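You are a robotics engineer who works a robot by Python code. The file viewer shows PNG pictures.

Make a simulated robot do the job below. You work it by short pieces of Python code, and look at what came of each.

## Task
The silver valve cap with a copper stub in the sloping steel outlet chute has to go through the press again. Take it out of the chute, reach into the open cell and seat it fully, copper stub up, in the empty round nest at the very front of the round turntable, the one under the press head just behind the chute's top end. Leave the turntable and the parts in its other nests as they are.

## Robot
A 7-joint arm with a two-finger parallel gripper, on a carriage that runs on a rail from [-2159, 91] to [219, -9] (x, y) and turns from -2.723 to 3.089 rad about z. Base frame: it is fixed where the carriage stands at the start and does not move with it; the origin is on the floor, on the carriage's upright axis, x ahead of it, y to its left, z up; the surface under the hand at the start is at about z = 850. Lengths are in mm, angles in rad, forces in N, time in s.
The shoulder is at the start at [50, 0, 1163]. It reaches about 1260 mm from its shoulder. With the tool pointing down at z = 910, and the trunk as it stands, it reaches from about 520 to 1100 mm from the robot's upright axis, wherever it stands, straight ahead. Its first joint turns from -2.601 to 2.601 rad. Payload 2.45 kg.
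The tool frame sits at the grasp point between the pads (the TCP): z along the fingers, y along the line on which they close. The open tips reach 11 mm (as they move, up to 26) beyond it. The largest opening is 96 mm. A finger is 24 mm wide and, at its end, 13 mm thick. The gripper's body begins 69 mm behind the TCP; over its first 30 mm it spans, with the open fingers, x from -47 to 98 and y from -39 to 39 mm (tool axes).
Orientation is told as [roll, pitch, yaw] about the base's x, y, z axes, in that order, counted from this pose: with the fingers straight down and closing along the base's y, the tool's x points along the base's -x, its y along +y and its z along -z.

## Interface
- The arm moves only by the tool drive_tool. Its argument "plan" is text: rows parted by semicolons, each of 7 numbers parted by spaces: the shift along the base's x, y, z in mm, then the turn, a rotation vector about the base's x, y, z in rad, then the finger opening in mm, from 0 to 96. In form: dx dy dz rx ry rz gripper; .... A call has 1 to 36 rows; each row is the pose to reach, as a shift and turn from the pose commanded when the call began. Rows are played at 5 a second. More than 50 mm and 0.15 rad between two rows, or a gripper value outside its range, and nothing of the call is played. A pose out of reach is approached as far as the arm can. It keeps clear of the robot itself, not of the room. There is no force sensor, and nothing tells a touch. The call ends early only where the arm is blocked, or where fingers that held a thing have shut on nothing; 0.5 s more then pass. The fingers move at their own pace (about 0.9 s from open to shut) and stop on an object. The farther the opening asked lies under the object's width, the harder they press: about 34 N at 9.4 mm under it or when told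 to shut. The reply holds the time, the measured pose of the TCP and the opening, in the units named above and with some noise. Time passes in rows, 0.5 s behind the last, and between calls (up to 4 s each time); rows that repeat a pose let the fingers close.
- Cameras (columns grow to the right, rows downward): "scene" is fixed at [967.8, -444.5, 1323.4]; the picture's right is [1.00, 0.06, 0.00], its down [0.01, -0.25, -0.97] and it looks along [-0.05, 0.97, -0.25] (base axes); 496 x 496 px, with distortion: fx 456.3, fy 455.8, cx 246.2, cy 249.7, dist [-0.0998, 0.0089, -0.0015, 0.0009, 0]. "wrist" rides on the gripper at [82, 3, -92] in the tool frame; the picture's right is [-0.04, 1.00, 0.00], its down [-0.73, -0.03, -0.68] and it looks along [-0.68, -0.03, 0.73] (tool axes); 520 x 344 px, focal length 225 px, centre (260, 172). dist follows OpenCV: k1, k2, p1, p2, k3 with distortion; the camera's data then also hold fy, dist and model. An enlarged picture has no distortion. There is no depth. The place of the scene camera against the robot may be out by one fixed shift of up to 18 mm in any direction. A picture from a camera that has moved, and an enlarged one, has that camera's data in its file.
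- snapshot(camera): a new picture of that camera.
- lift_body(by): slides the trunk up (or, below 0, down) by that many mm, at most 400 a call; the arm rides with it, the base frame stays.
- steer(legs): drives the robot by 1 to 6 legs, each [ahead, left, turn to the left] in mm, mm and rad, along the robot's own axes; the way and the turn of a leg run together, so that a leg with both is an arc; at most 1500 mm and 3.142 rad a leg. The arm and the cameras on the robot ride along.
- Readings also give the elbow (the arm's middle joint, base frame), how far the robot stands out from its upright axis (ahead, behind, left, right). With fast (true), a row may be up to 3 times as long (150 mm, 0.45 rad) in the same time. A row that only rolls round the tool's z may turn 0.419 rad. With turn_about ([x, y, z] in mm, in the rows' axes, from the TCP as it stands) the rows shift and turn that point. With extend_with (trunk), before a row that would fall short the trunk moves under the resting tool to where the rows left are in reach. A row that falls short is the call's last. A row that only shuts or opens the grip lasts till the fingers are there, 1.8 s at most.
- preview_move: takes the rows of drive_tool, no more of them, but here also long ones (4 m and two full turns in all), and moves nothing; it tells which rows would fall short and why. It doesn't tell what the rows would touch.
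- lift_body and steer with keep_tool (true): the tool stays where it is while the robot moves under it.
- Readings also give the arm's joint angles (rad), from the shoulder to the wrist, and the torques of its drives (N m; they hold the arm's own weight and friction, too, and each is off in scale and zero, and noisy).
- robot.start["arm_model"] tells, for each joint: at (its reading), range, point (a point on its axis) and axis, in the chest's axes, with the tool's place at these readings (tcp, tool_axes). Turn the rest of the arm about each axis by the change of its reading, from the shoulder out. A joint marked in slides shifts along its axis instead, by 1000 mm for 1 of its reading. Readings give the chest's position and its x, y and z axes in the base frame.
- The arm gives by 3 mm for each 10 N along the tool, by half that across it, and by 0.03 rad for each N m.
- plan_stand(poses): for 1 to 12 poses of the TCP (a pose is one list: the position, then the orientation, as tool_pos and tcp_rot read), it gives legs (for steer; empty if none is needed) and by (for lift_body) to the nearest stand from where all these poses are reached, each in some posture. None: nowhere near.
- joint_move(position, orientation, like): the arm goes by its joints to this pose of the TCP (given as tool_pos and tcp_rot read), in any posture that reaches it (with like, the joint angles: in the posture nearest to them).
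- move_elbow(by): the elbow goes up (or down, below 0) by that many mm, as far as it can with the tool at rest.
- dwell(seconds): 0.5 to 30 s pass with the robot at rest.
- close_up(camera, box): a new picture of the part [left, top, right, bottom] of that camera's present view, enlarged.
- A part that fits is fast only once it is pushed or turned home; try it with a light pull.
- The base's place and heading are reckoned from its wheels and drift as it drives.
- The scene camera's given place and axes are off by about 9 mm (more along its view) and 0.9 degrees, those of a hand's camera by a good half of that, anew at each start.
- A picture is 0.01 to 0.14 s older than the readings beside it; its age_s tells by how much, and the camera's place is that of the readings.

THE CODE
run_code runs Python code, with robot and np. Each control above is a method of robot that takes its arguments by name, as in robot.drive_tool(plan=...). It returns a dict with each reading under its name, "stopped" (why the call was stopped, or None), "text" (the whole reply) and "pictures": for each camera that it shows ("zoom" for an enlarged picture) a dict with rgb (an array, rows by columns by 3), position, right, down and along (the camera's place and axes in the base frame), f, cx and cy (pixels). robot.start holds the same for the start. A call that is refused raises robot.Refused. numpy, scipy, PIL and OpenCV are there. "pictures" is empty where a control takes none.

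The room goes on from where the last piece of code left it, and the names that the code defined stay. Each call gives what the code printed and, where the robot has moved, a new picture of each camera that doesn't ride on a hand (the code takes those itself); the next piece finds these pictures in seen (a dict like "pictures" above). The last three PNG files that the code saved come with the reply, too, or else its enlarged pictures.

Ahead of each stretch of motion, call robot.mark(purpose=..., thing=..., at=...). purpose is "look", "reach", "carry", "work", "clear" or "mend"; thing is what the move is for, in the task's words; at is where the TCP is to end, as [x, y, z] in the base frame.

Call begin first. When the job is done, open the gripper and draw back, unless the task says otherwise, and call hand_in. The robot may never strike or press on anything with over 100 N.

Request:
begin()

```text
The code runs in /workdir/runs/start0.
t: 0.0
tool_pos: [725.4, 226.8, 1280.5]
tcp_rot: [-0.001, 0.0, 0.0]
width: 96.2
joint angles: [-0.325, 2.009, 0.138, 0.188, 0.0, -2.009, 0.325]
joint torques: [0.71, 23.34, 17.72, 14.12, -0.1, 0.42, 0.17]
elbow: [640.8, 201.2, 1452.7]
trunk travel left (down, up): [-668.0, 42.0]
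robot x, y, heading: [-1.2, 0.2, 0.002]
stands out: [773.0, 2374.0, 328.0, 218.0]
chest position: [-0.1, -0.6, 1163.8]
chest axes: [[1.0, 0.0, 0.0], [0.0, 1.0, 0.0], [0.0, 0.0, 1.0]]
at 0 s; pictures: scene
```

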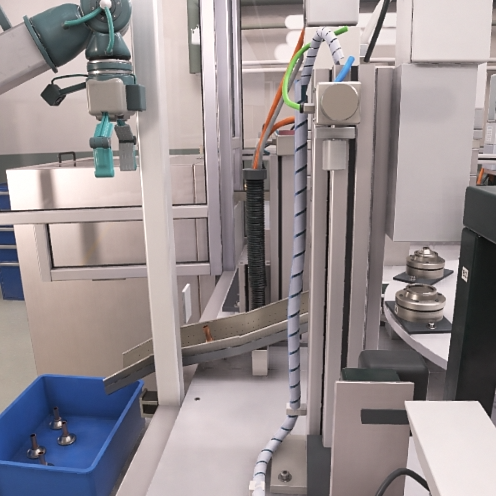

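```python
from PIL import Image
import json
print({k:v for k,v in robot.start.items() if k not in ('pictures',)})
p=robot.start['pictures']['scene']; print({k:v for k,v in p.items() if k!='rgb'})
r=robot.snapshot(camera='wrist'); w=r['pictures']['wrist']; print({k:v for k,v in w.items() if k!='rgb'})
Image.fromarray(w['rgb']).resize((1040,688),Image.LANCZOS).save('w0.png')
r=robot.close_up(camera='scene',box=[160,280,280,400]); Image.fromarray(r['pictures']['zoom']['rgb']).save('z1.png'); z1=r['pictures']['zoom']; print(z1['rgb'].shape,{k:v for k,v in z1.items() if k!='rgb'})
r=robot.close_up(camera='scene',box=[340,210,496,366]); Image.fromarray(r['pictures']['zoom']['rgb']).save('z2.png'); z2=r['pictures']['zoom']
```

```text
{'stopped': None, 'text': 't: 0.0\ntool_pos: [725.4, 226.8, 1280.5]\ntcp_rot: [-0.001, 0.0, 0.0]\nwidth: 96.2\njoint angles: [-0.325, 2.009, 0.138, 0.188, 0.0, -2.009, 0.325]\njoint torques: [0.71, 23.34, 17.72, 14.12, -0.1, 0.42, 0.17]\nelbow: [640.8, 201.2, 1452.7]\ntrunk travel left (down, up): [-668.0, 42.0]\nrobot x, y, heading: [-1.2, 0.2, 0.002]\nstands out: [773.0, 2374.0, 328.0, 218.0]\nchest position: [-0.1, -0.6, 1163.8]\nchest axes: [[1.0, 0.0, 0.0], [0.0, 1.0, 0.0], [0.0, 0.0, 1.0]]', 't': 0.0, 'tool_pos': [725.4, 226.8, 1280.5], 'tcp_rot': [-0.001, 0.0, 0.0], 'width': 96.2, 'joint angles': [-0.325, 2.009, 0.138, 0.188, 0.0, -2.009, 0.325], 'joint torques': [0.71, 23.34, 17.72, 14.12, -0.1, 0.42, 0.17], 'elbow': [640.8, 201.2, 1452.7], 'trunk travel left (down, up)': [-668.0, 42.0], 'robot x, y, heading': [-1.2, 0.2, 0.002], 'stands out': [773.0, 2374.0, 328.0, 218.0], 'chest position': [-0.1, -0.6, 1163.8], 'chest axes': [[1.0, 0.0, 0.0], [0.0, 1.0, 0.0], [0.0, 0.0, 1.0]], 'arm_model': {'at': [-0.32463, 2.00852, 0.13875, 0.18937, 0.00035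, -2.00818, 0.32463], 'range': [[-2.56563, 2.56563], [0.66323, 2.40855], [0.0, 0.29671], [0.0, 0.29671], [-2.86234, 2.86234], [-2.00713, 2.00713], [-3.00197, 3.00197]], 'point': [[50.0, 0.0, -130.0], [50.0, 0.0, 0.0], [460.9, 138.3, 202.9], [640.6, 198.7, 291.7], [640.6, 198.7, 291.7], [726.5, 227.6, 334.1], [726.5, 227.6, 269.1]], 'axis': [[0.0, 0.0, -1.0], [0.3189, -0.9478, 0.0], [0.8584, 0.2888, 0.4239], [0.8584, 0.2888, 0.4239], [0.8584, 0.2888, 0.4239], [0.319, -0.9477, -0.0003], [0.0003, 0.0004, -1.0]], 'slides': [False, False, True, True, False, False, False], 'tcp': [726.5, 227.7, 117.5], 'tool_axes': [[-1.0, 0.0, -0.0003], [0.0, 1.0, 0.0004], [0.0003, 0.0004, -1.0]]}}
{'position': array([ 967.8, -444.5, 1323.4]), 'right': array([0.9984, 0.0558, 0.    ]), 'down': array([ 0.0141, -0.2519, -0.9677]), 'along': array([-0.054 ,  0.9662, -0.2522]), 'f': 456.3, 'cx': 246.2, 'cy': 249.7, 'fy': 455.8, 'dist': array([-0.0998,  0.0089, -0.0015,  0.0009,  0.    ]), 'model': 'radial', 'age_s': 0.02}
{'position': array([ 645.6,  232.7, 1372.9]), 'right': array([ 3.920e-02,  9.992e-01, -4.000e-04]), 'down': array([ 0.7332, -0.0285,  0.6795]), 'along': array([ 0.6789, -0.0269, -0.7338]), 'f': 225.3, 'cx': 260.0, 'cy': 172.0, 'age_s': 0.031}
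(496, 496, 3) {'position': array([ 967.8, -444.5, 1323.4]), 'right': array([0.9984, 0.0558, 0.    ]), 'down': array([ 0.0141, -0.2519, -0.9677]), 'along': array([-0.054 ,  0.9662, -0.2522]), 'f': 1844.8, 'cx': 356.2, 'cy': -122.8, 'age_s': 0.02}
at 0 s; pictures: w0.png, z1.png, z2.png
```

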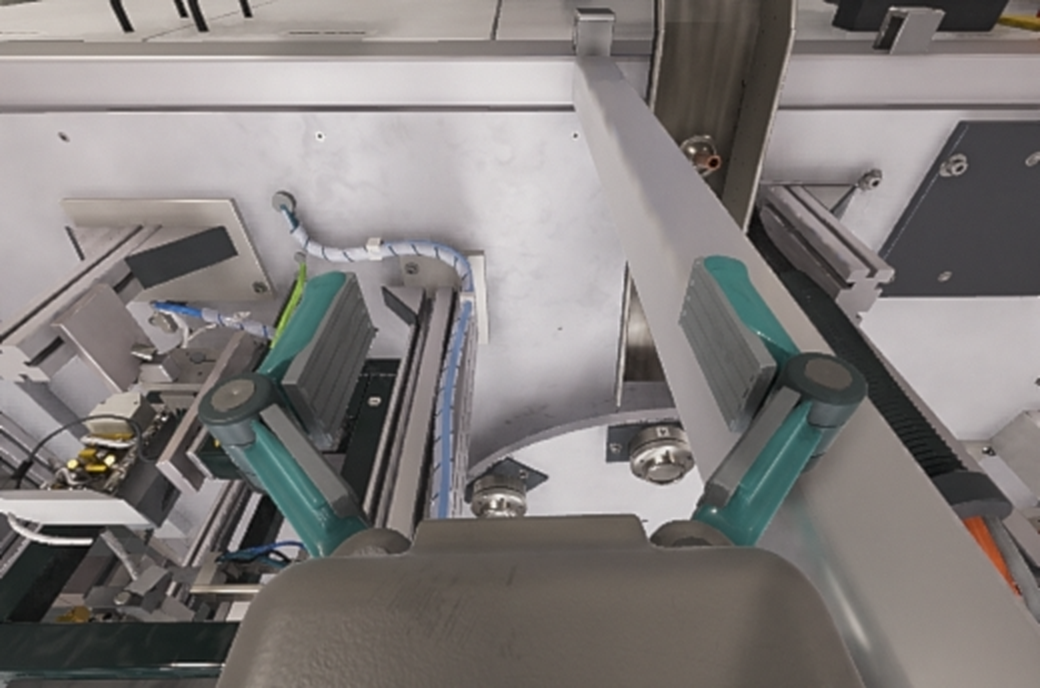

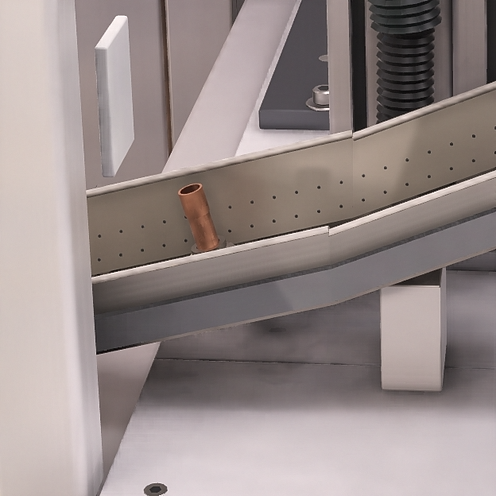

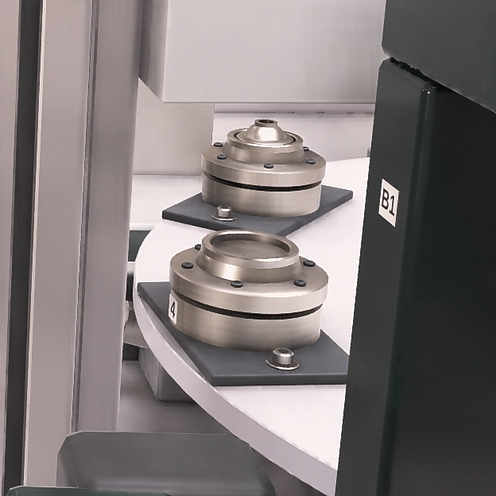

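```python
import cv2
def zoom(cam,box,name=None,scale=2):
    r=robot.close_up(camera=cam,box=box); z=r['pictures']['zoom']
    if name:
        im=Image.fromarray(z['rgb']); im=im.resize((im.width*scale,im.height*scale),Image.LANCZOS); im.save(name)
    return z
def ray(c,u,v):
    if 'dist' in c and c.get('dist') is not None:
        K=np.array([[c['f'],0,c['cx']],[0,c['fy'],c['cy']],[0,0,1]])
        x,y=cv2.undistortPoints(np.array([[[u,v]]],float),K,np.array(c['dist']))[0,0]
    else:
        x=(u-c['cx'])/c['f']; y=(v-c['cy'])/c['f']
    d=np.array(c['along'])+x*np.array(c['right'])+y*np.array(c['down'])
    return np.array(c['position'],float),d/np.linalg.norm(d)
def proj(c,P):
    d=np.array(P,float)-c['position']; z=d@c['along']; x=d@c['right']/z; y=d@c['down']/z
    if 'dist' in c:
        k1,k2,p1,p2,k3=c['dist']; r2=x*x+y*y; s=1+k1*r2+k2*r2*r2
        x,y=x*s+2*p1*x*y+p2*(r2+2*x*x), y*s+p1*(r2+2*y*y)+2*p2*x*y
        return np.array([c['cx']+c['f']*x,c['cy']+c['fy']*y]).T
    return np.array([c['cx']+c['f']*x,c['cy']+c['f']*y]).T
def tri(*rays):
    A=np.zeros((3,3));b=np.zeros(3)
    for o,d in rays:
        M=np.eye(3)-np.outer(d,d);A+=M;b+=M@o
    P=np.linalg.solve(A,b)
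    return P,[float(np.linalg.norm(np.cross(P-o,d))) for o,d in rays]
def onplane(r,ax,val):
    o,d=r; return o+d*(val-o[ax])/d[ax]
np.set_printoptions(precision=2,suppress=True)
S0=robot.start['pictures']['scene']; W0=w
wa=zoom('wrist',[305,45,395,105],'a.png'); wb=zoom('wrist',[285,190,375,250],'b.png')
Image.fromarray(S0['rgb']).resize((1488,1488),Image.LANCZOS).save('c.png')
print(wa['rgb'].shape)
```

```text
(344, 520, 3)
at 0 s; pictures: a.png, b.png, c.png
```

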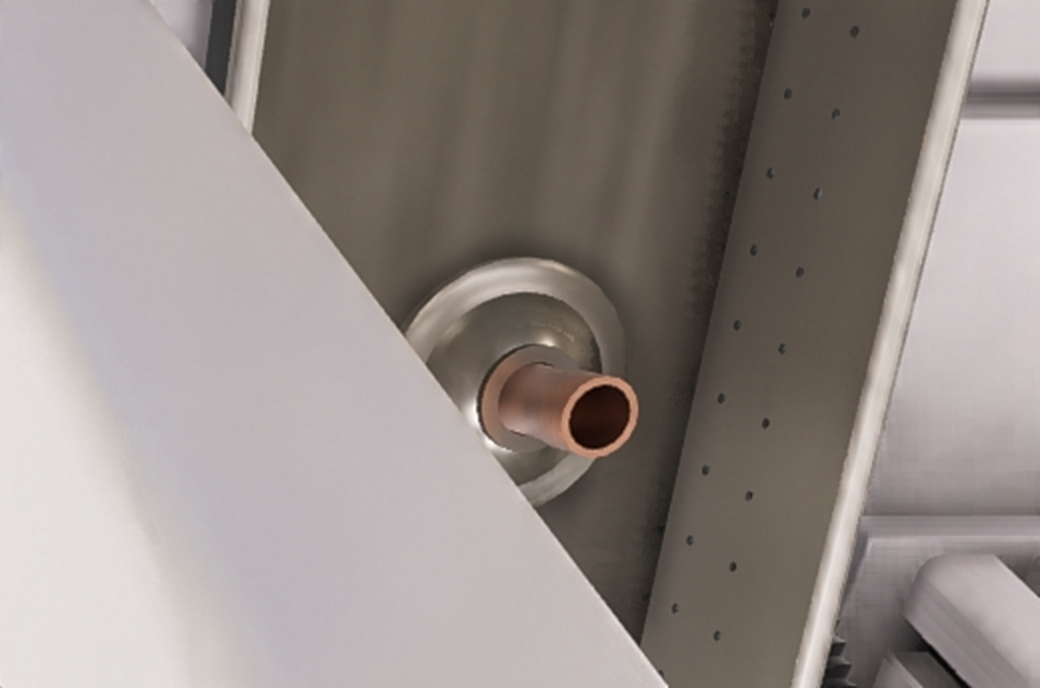

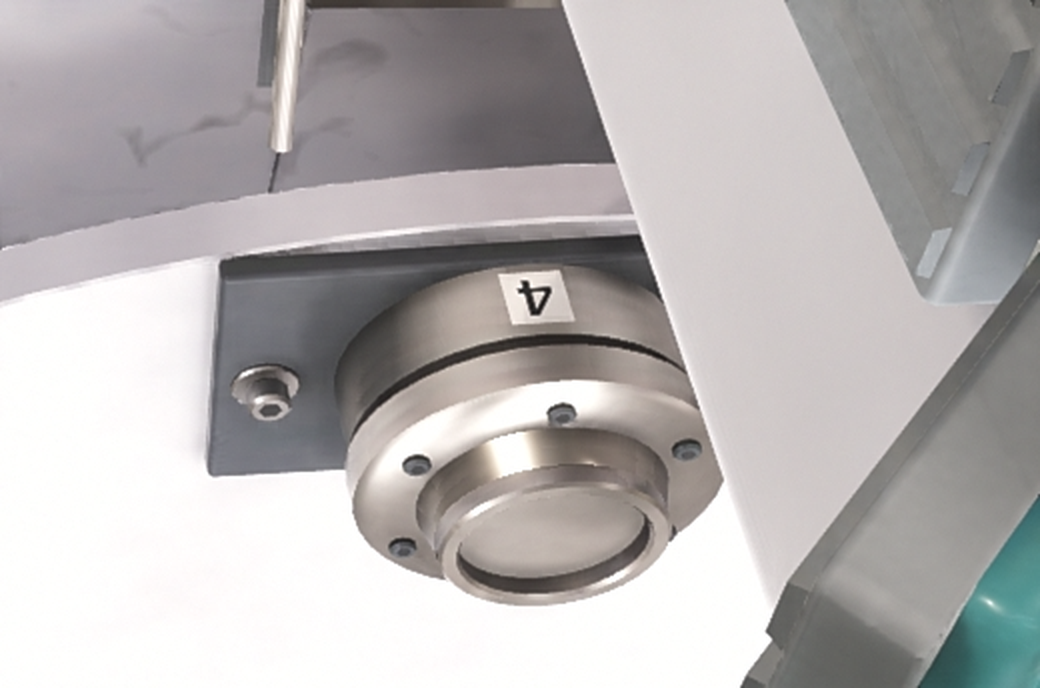

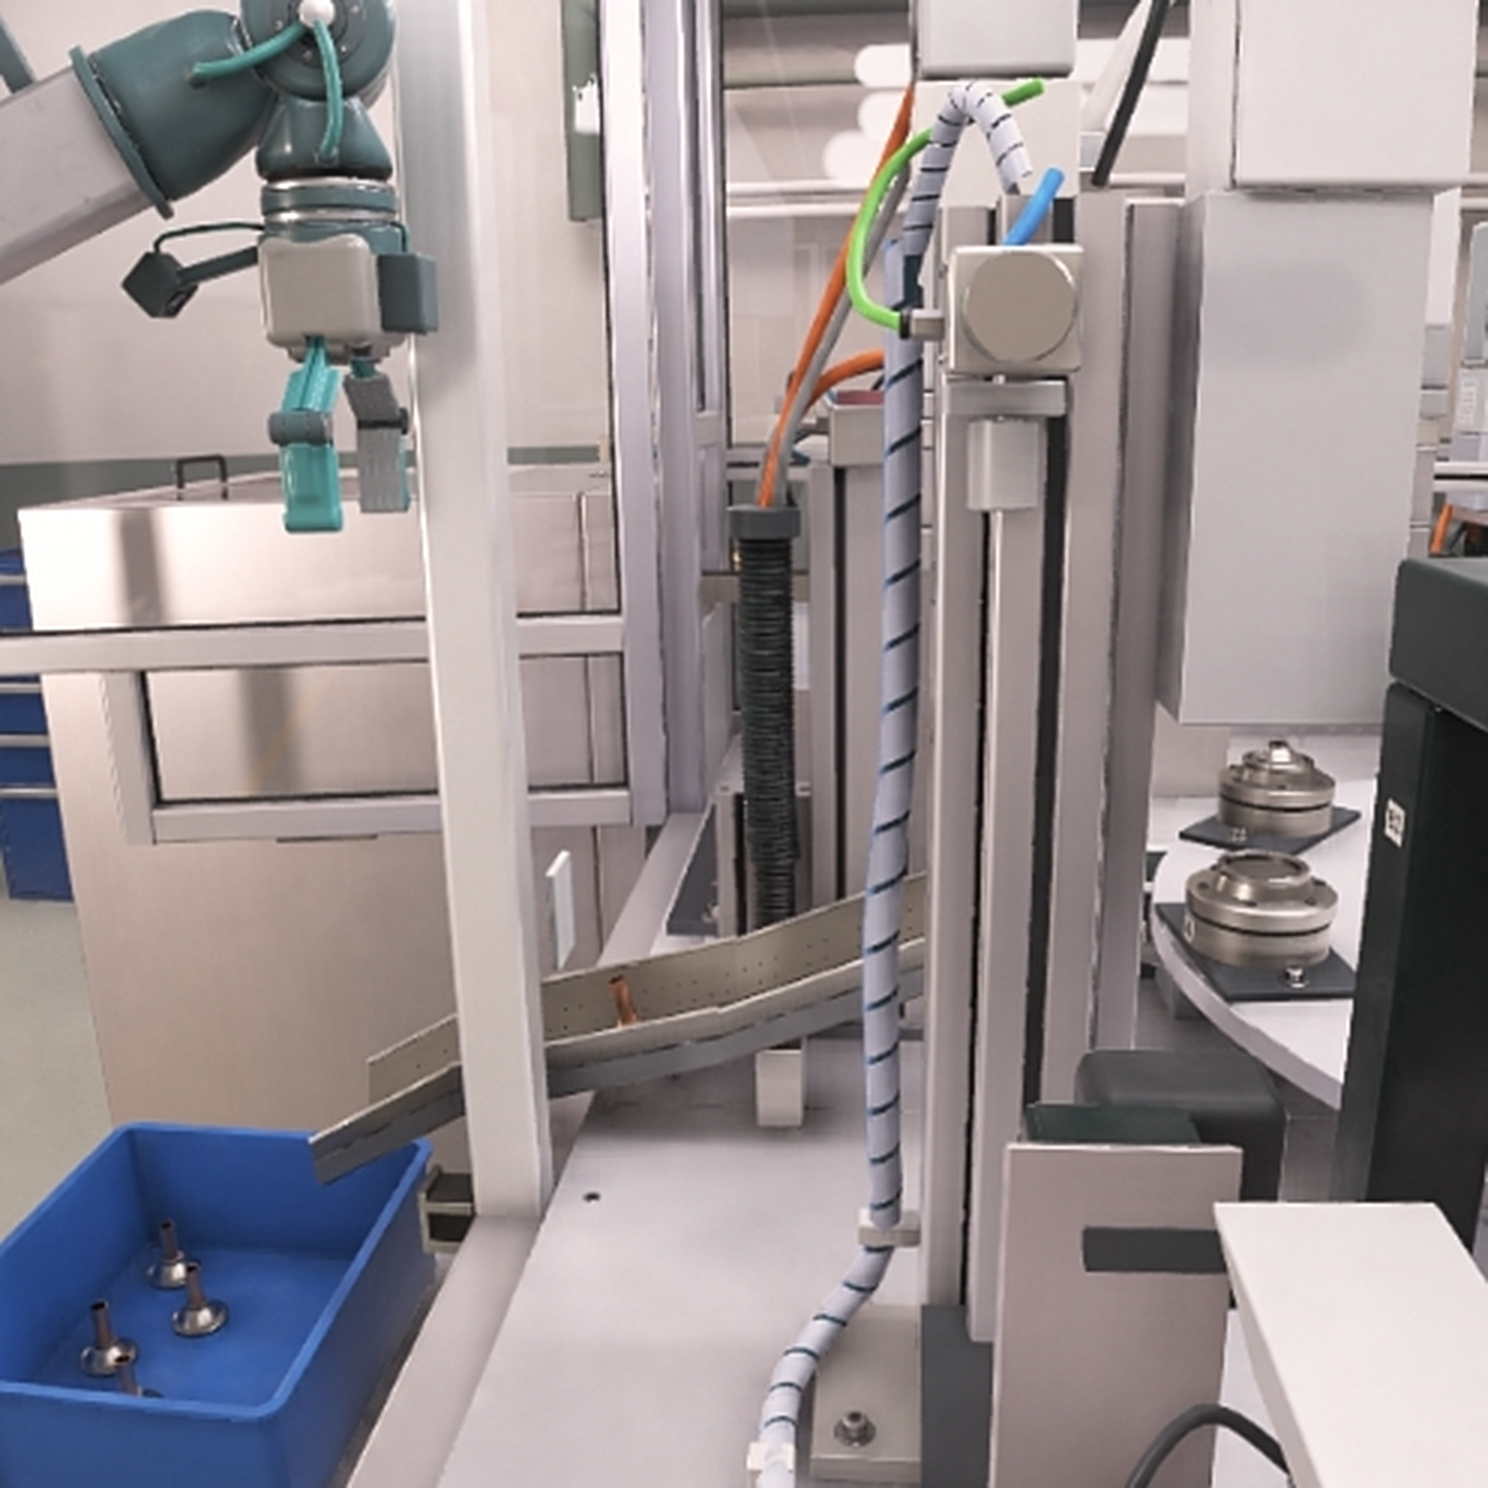

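```python
print('stub top',tri(ray(z1,190.5,188.5),ray(wa,601/2,416/2)))
print('nest top',tri(ray(z2,250,245),ray(wb,553/2,535/2)))
print('bolt',tri(ray(z2,283,352),ray(wb,269/2,407/2)))
print('hole on table',tri(ray(S0,592/3,1197/3),ray(W0,576/2,135/2)))
print('plate corner',tri(ray(z2,212,378),ray(wb,221/2,262/2)))
print('post base (near, right)',onplane(ray(S0,540/3,1218/3),2,850),onplane(ray(S0,478/3,1214/3),2,850),onplane(ray(S0,553/3,1190/3),2,850))
print('post base wrist',onplane(ray(W0,575/2,58/2),2,850),onplane(ray(W0,574/2,104/2),2,850),onplane(ray(W0,615/2,60/2),2,850))
print('tcp proj',proj(S0,[725.4,226.8,1280.5])*3, proj(S0,[725.4,226.8-54,1269.5])*3,proj(S0,[725.4,226.8+54,1269.5])*3)
Image.fromarray(W0['rgb'][::-1,::-1]).resize((1560,1032),Image.LANCZOS).save('a.png')
zz=zoom('scene',[70,90,170,190],'b.png')
```

```text
stub top (array([829.06, 419.28, 928.57]), [6.759250068620062, 6.7592500686201635])
nest top (array([1268.32,  431.44, 1011.06]), [8.890917667700824, 8.890917667701181])
bolt (array([1271.91,  363.76,  965.78]), [7.78151904335873, 7.781519043358818])
hole on table (array([828.31, 292.09, 837.17]), [7.350392273201508, 7.350392273201443])
plate corner (array([1223.98,  348.17,  953.14]), [9.199444185747712, 9.1994441857478])
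post base (near, right) [810.12 254.37 850.  ] [772.18 255.59 850.  ] [812.36 284.78 850.  ]
post base wrist [743.58 283.48 850.  ] [785.46 284.25 850.  ] [746.86 323.46 850.  ]
tcp proj [327.74 485.89] [289.12 517.8 ] [363.62 499.81]
at 0 s; pictures: a.png, b.png
```

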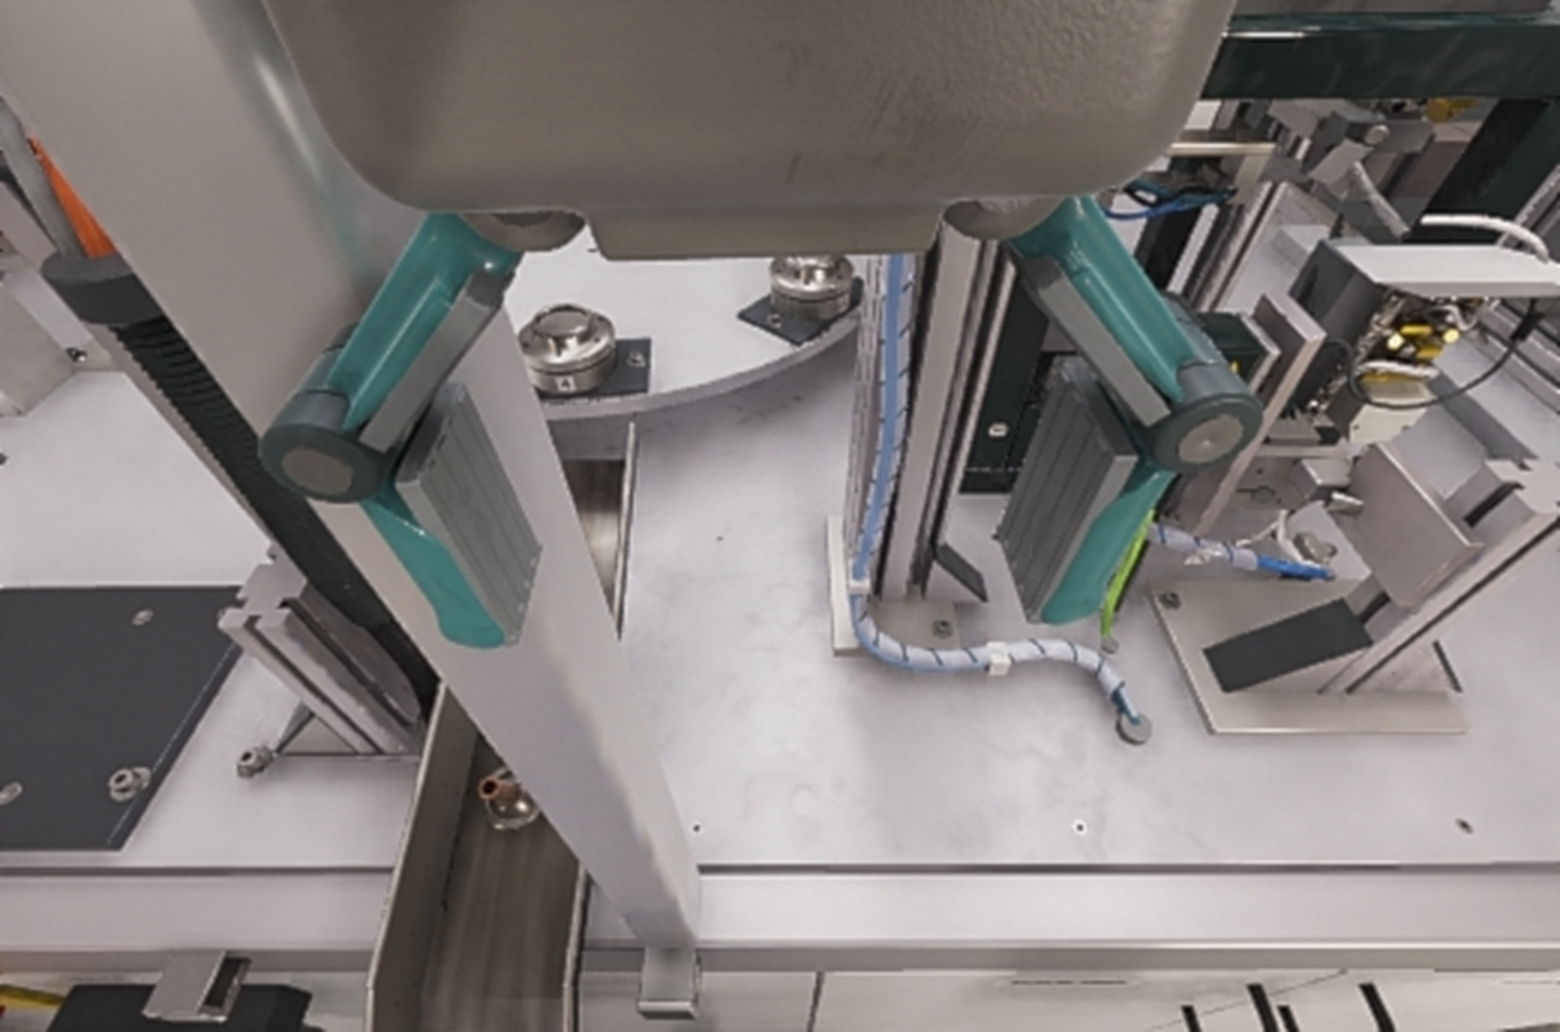

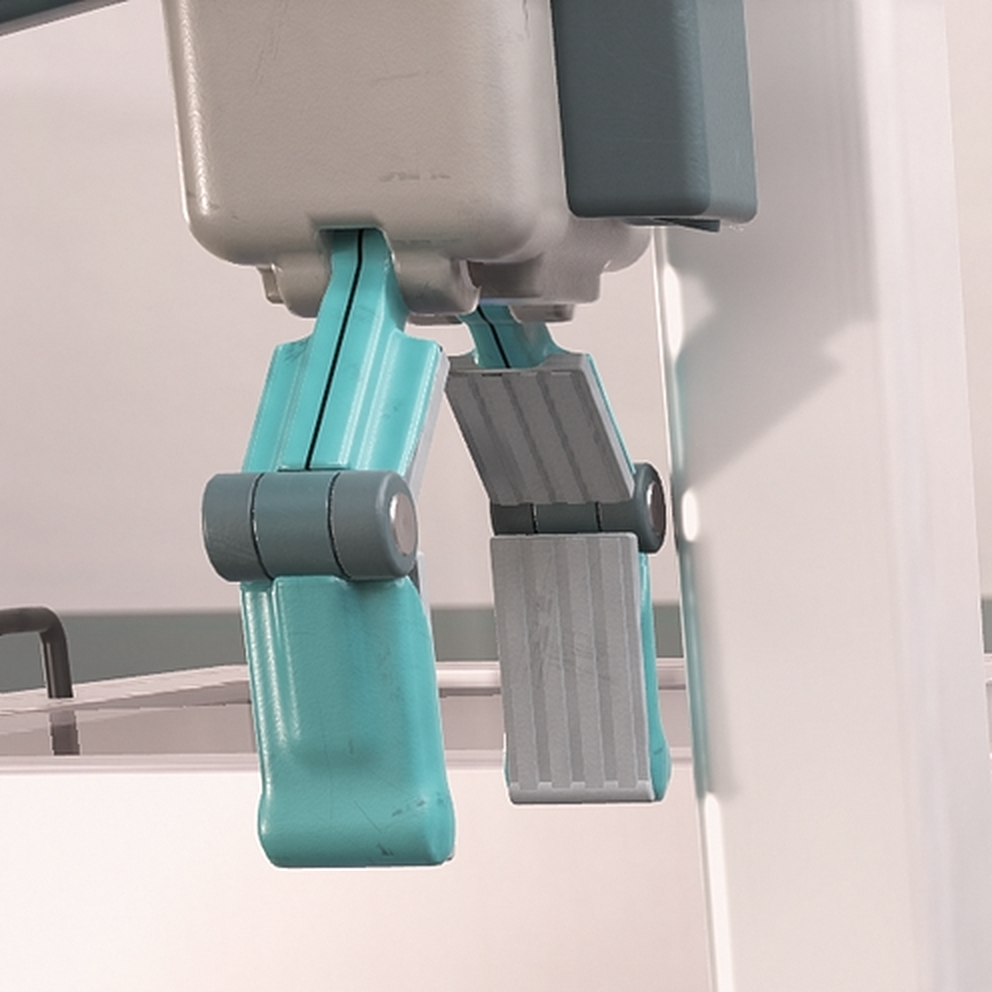

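```python
zb=zoom('scene',[10,395,93,478],'a.png')
zp=zoom('scene',[296,0,496,200],'b.png')
zq=zoom('scene',[270,170,496,396],'c.png')
```

```text
at 0 s; pictures: a.png, b.png, c.png
```

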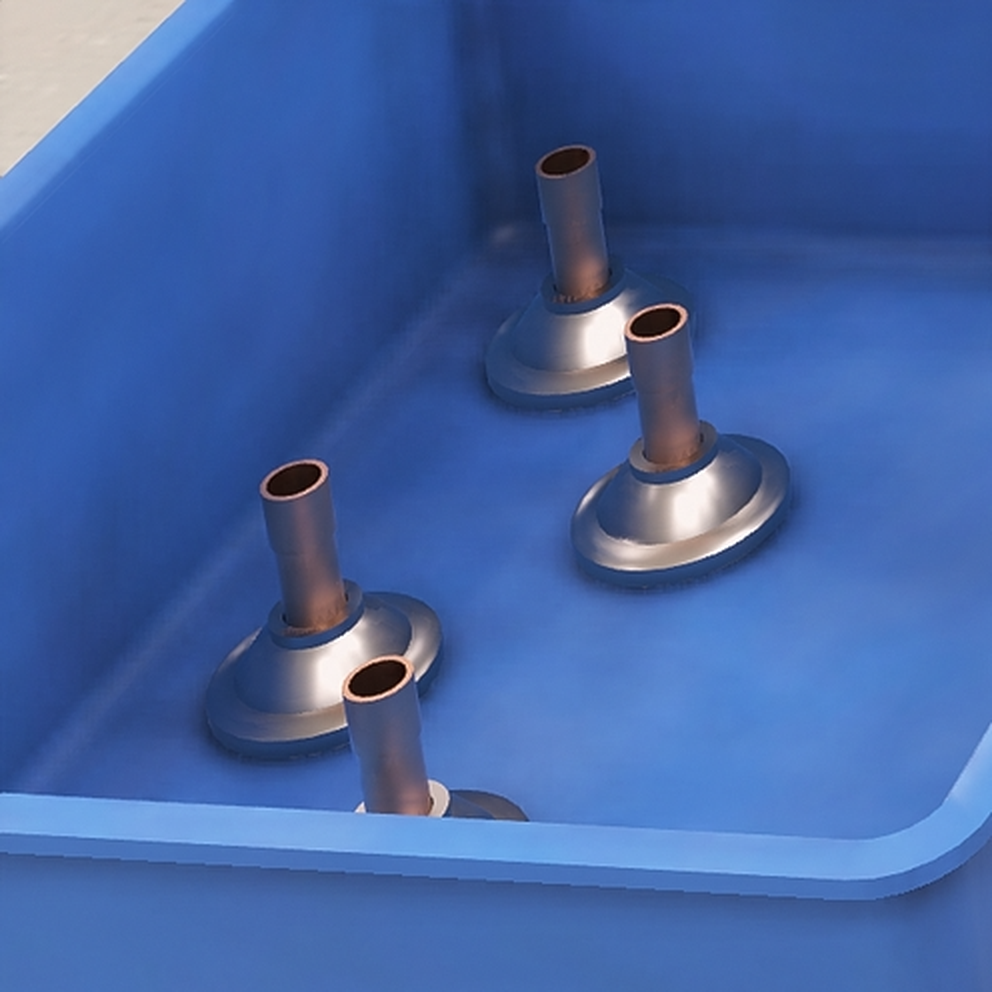

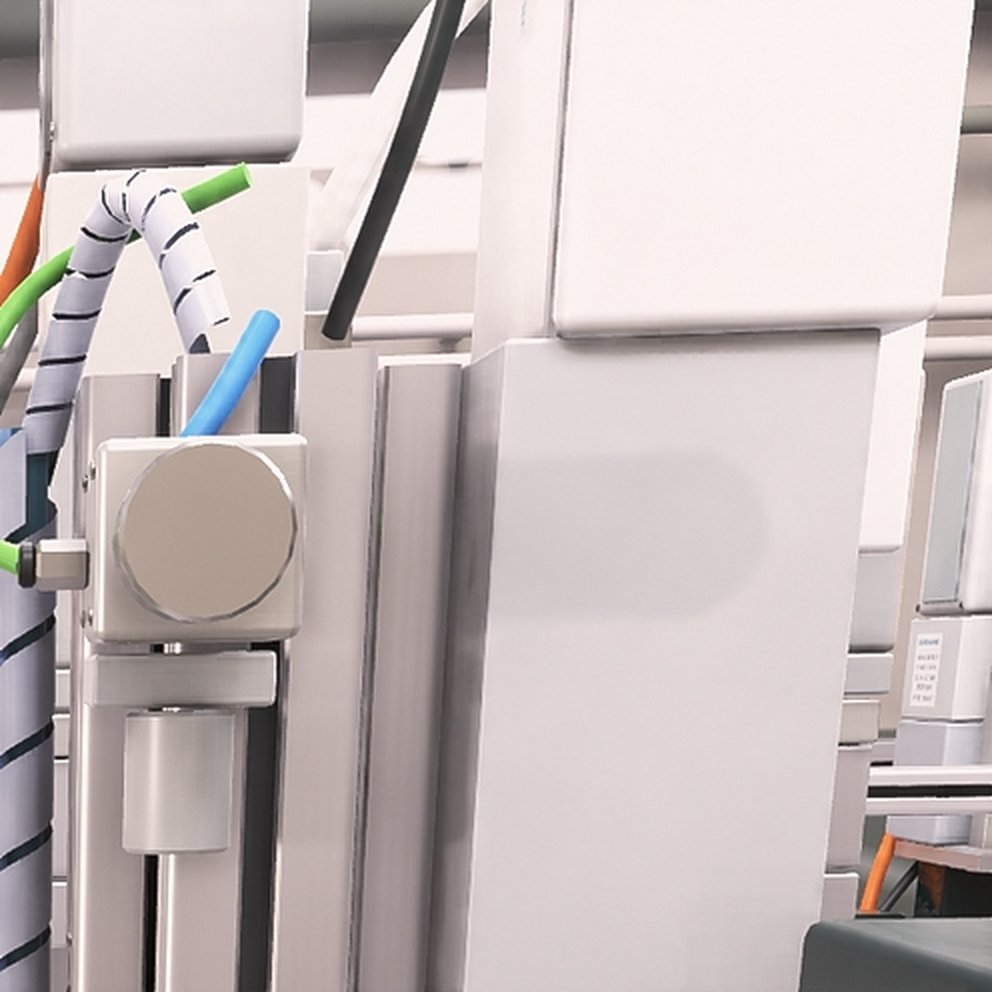

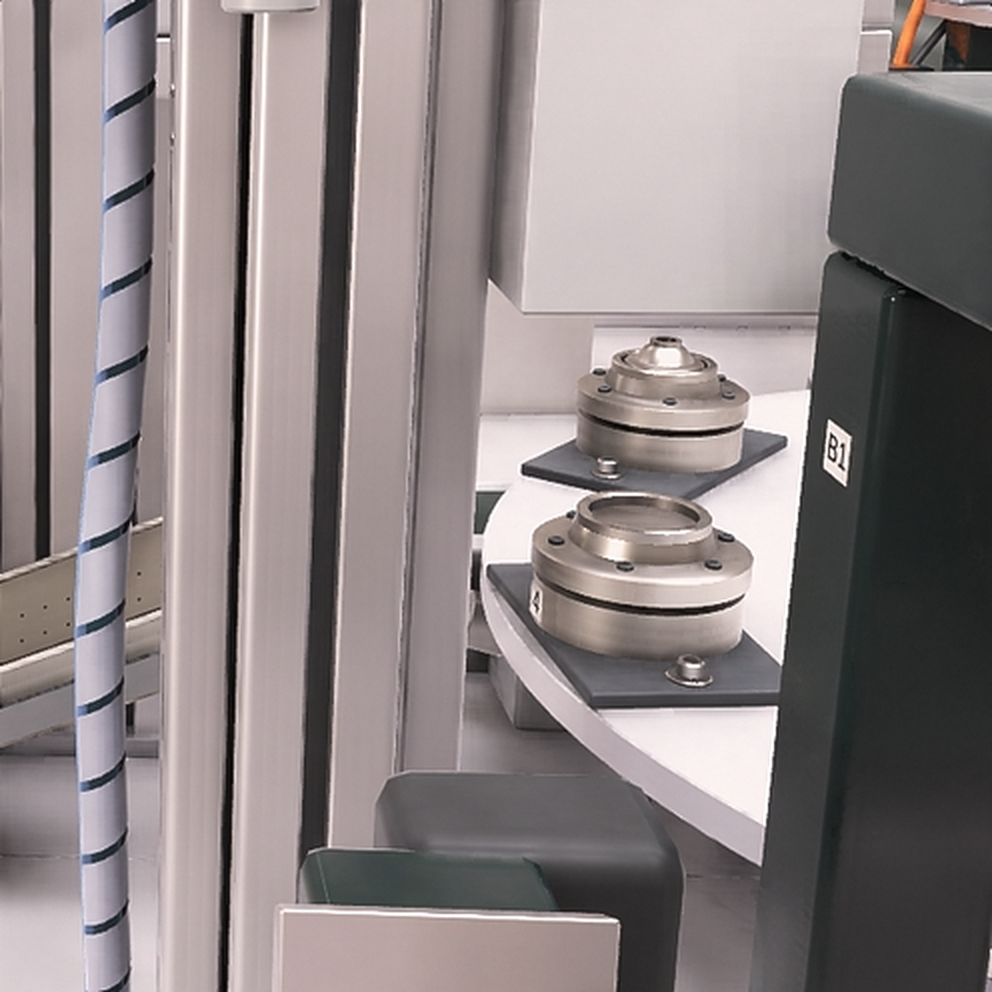

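```python
wc=zoom('wrist',[265,0,415,100],'a.png')
wd=zoom('wrist',[120,80,300,200],'b.png')
we=zoom('wrist',[160,160,340,280],'c.png')
```

```text
at 0 s; pictures: a.png, b.png, c.png
```

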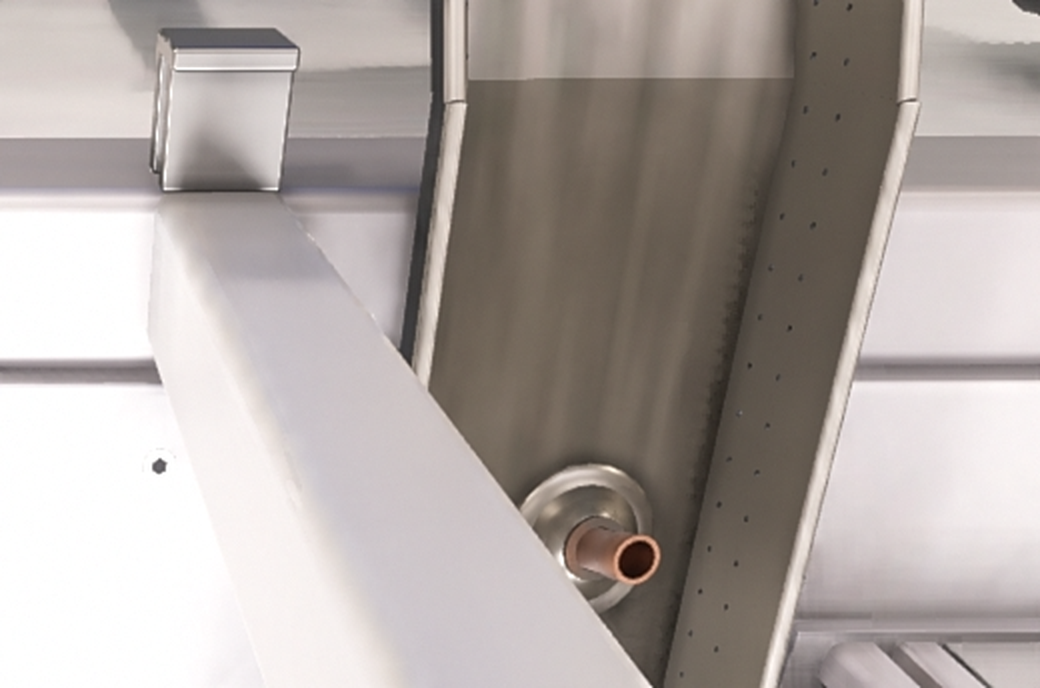

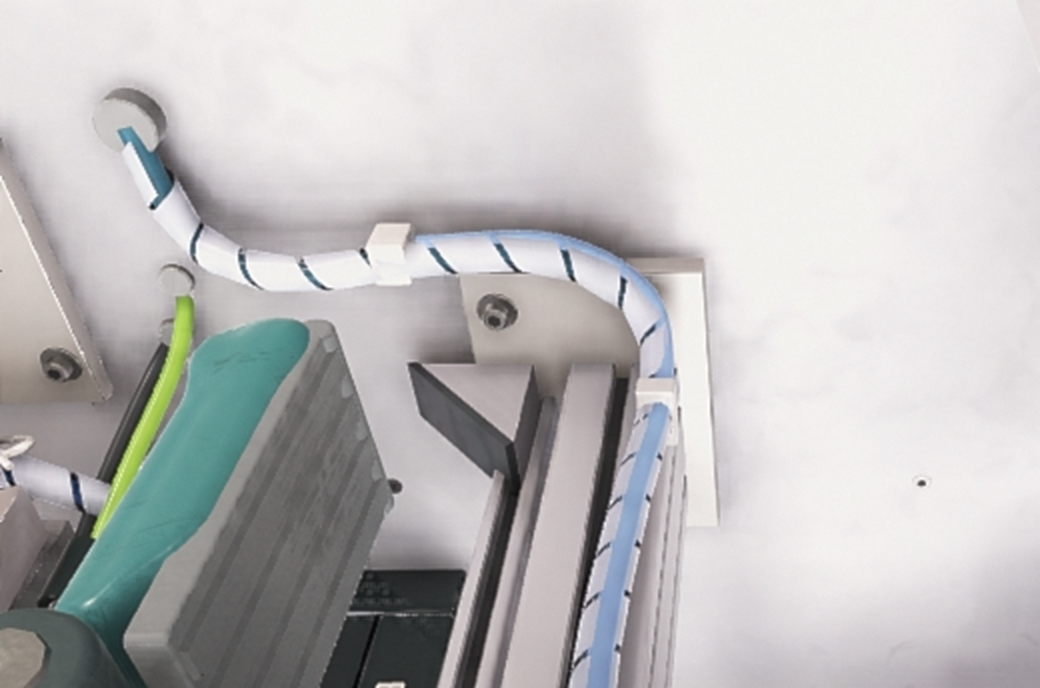

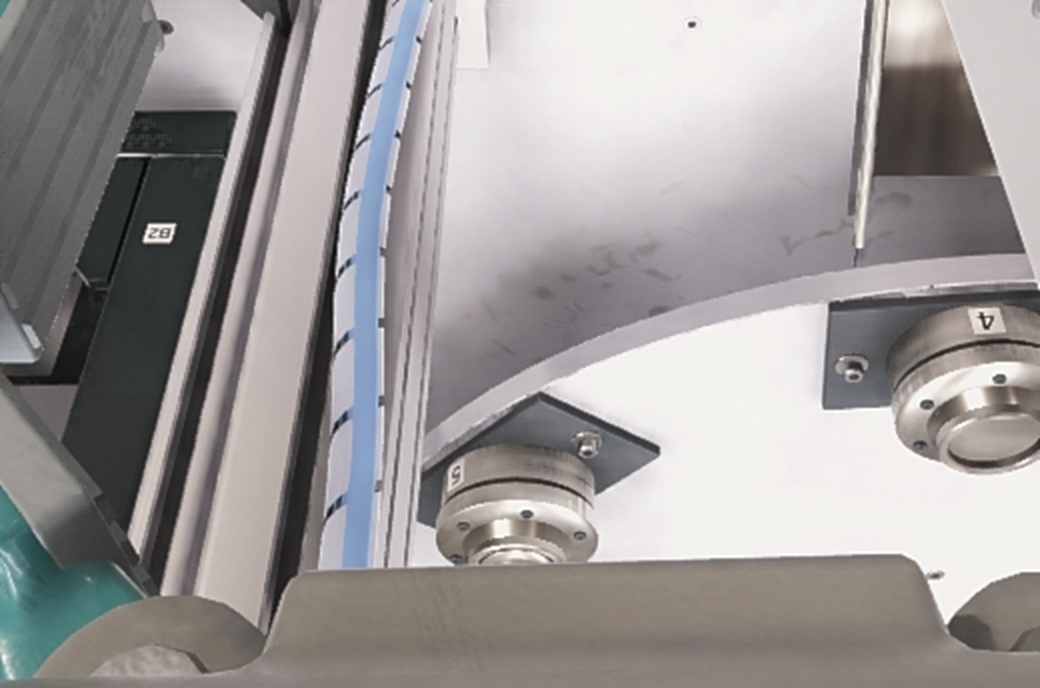

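```python
sa=zoom('scene',[100,320,220,440],'a.png')
sb=zoom('scene',[230,386,340,496],'b.png')
sc=zoom('scene',[200,250,320,370],'c.png')
```

```text
at 0 s; pictures: a.png, b.png, c.png
```

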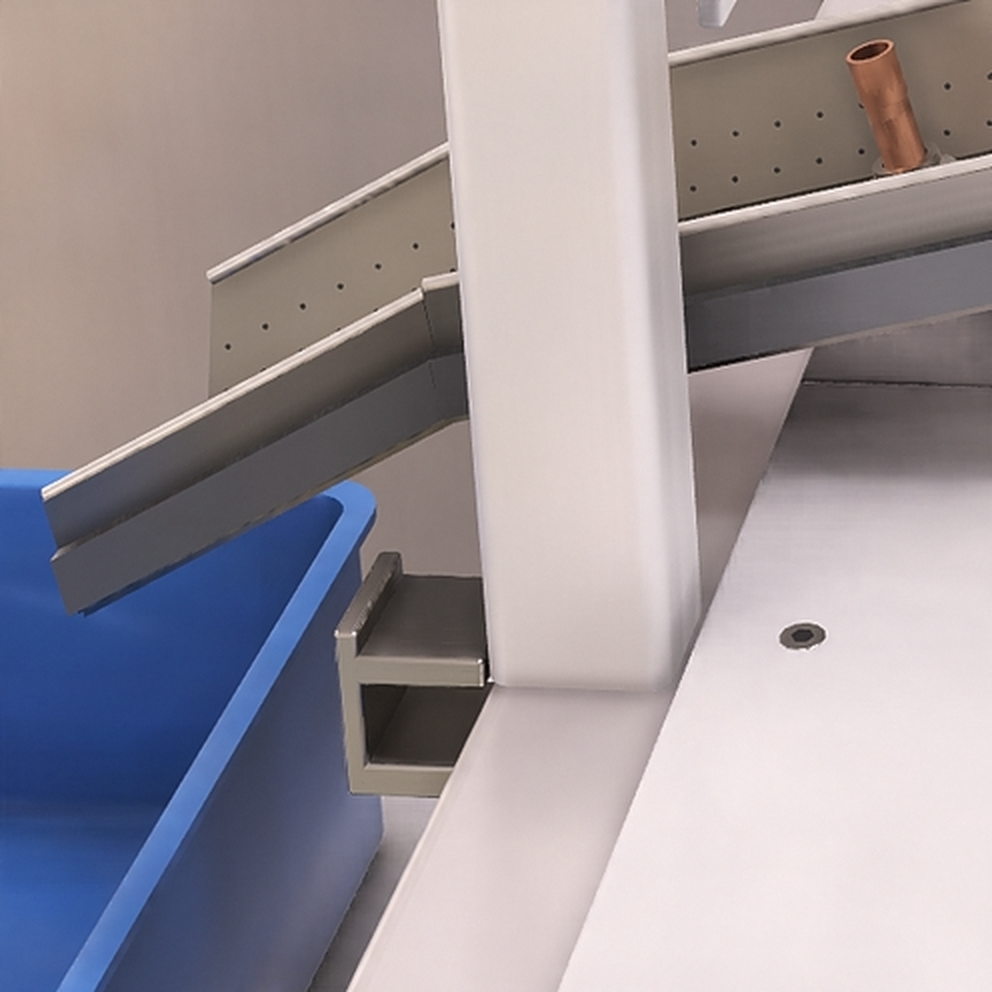

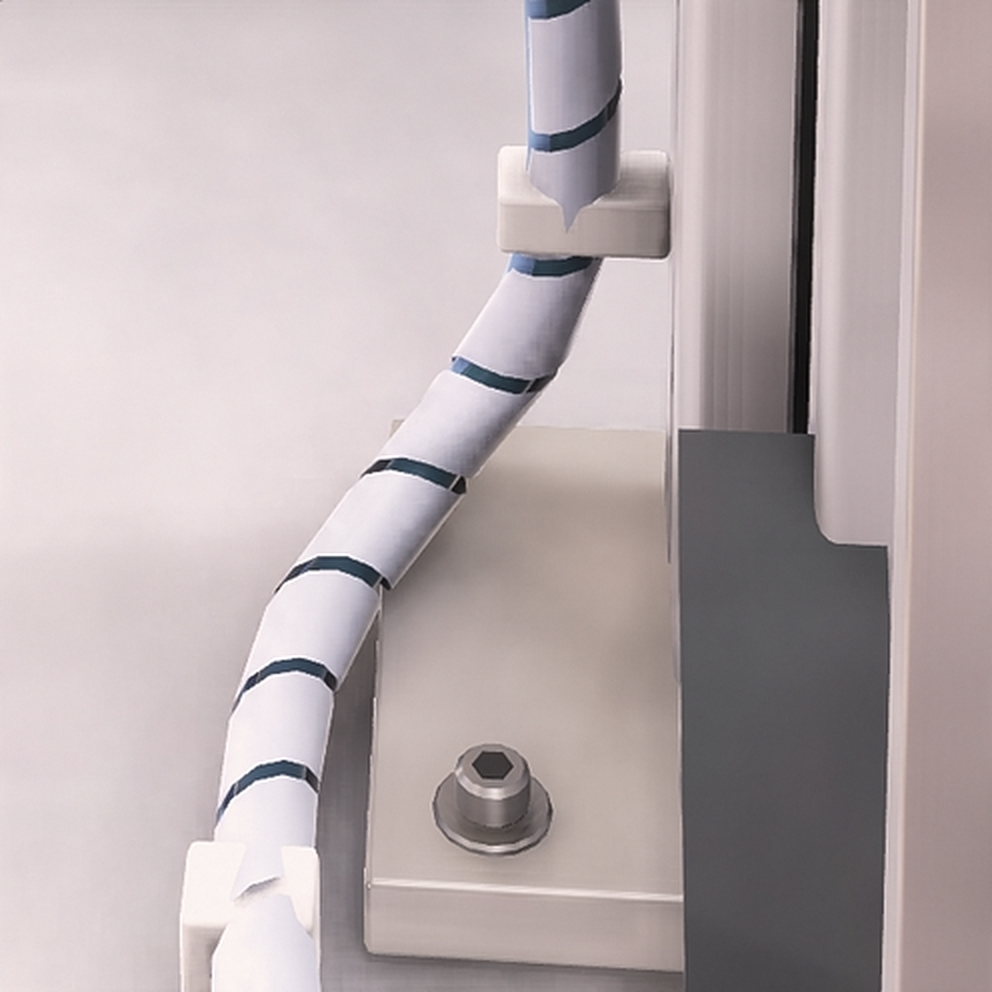

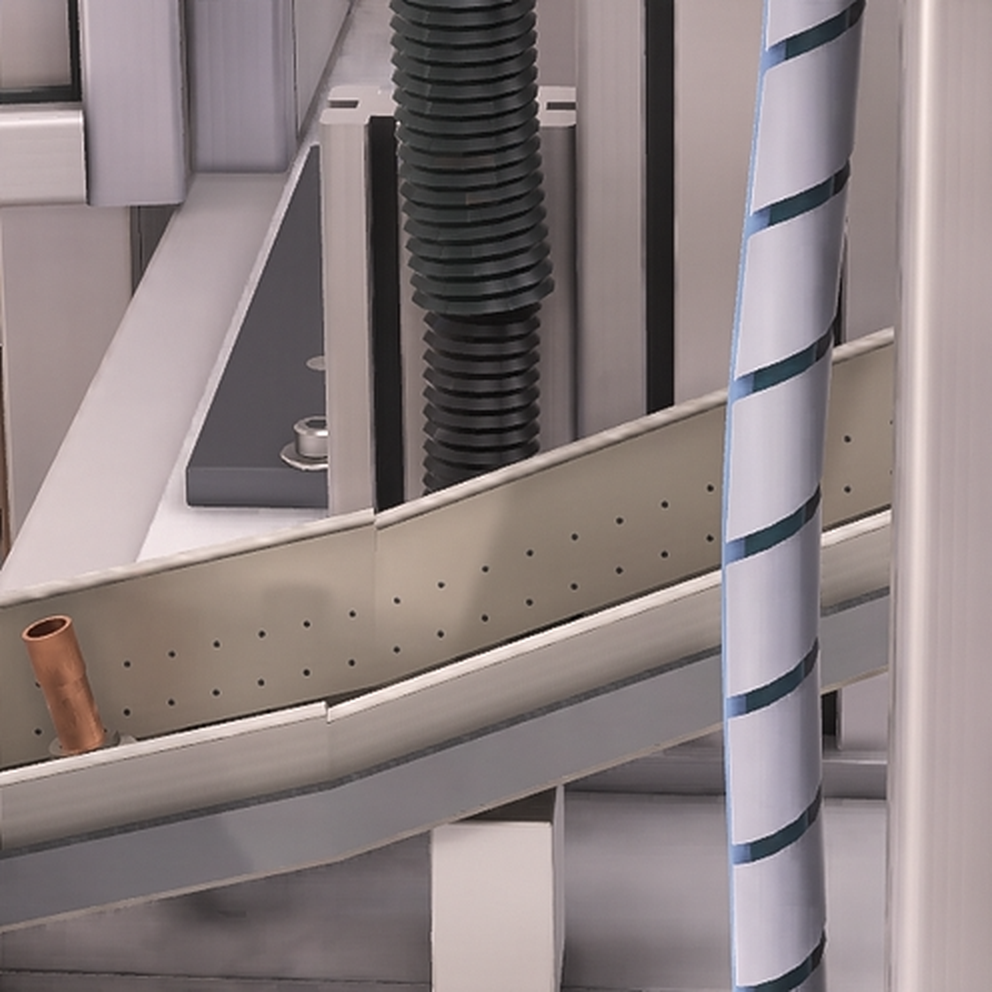

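```python
wf1=zoom('wrist',[95,120,260,230],'a.png')
wf2=zoom('wrist',[290,120,455,230],'b.png')
sf=zoom('scene',[80,115,150,185],'c.png')
for c in (W0,wa,wb,wc,wd,we,wf1,wf2): print(c['position'],np.round(c['along']*1000),np.round(c['right']*1000),c['f'],c['cx'],c['cy'])
for i in range(4):
    r=robot.snapshot(camera='wrist'); print(r['text'], r['pictures']['wrist']['position'])
```

```text
[ 645.6  232.7 1372.9] [ 679.  -27. -734.] [ 39. 999.  -0.] 225.3 260.0 172.0
[ 645.6  232.7 1372.9] [ 679.  -27. -734.] [ 39. 999.  -0.] 1291.9 -256.0 728.1
[ 645.6  232.7 1372.9] [ 679.  -27. -734.] [ 39. 999.  -0.] 1291.9 -141.3 -103.2
[ 645.6  232.7 1372.9] [ 679.  -27. -734.] [ 39. 999.  -0.] 775.1 -15.2 591.7
[ 645.6  232.7 1372.9] [ 679.  -27. -734.] [ 39. 999.  -0.] 645.9 403.3 263.7
[ 645.6  232.7 1372.9] [ 679.  -27. -734.] [ 39. 999.  -0.] 645.9 288.7 34.4
[ 645.6  232.7 1372.9] [ 679.  -27. -734.] [ 39. 999.  -0.] 704.7 518.0 162.6
[ 645.6  232.7 1372.9] [ 679.  -27. -734.] [ 39. 999.  -0.] 704.7 -91.8 162.6
taken [ 645.6  232.7 1372.9]
taken [ 645.6  232.7 1372.9]
taken [ 645.6  232.7 1372.9]
taken [ 645.6  232.7 1372.9]
at 0 s; pictures: a.png, b.png, c.png
```

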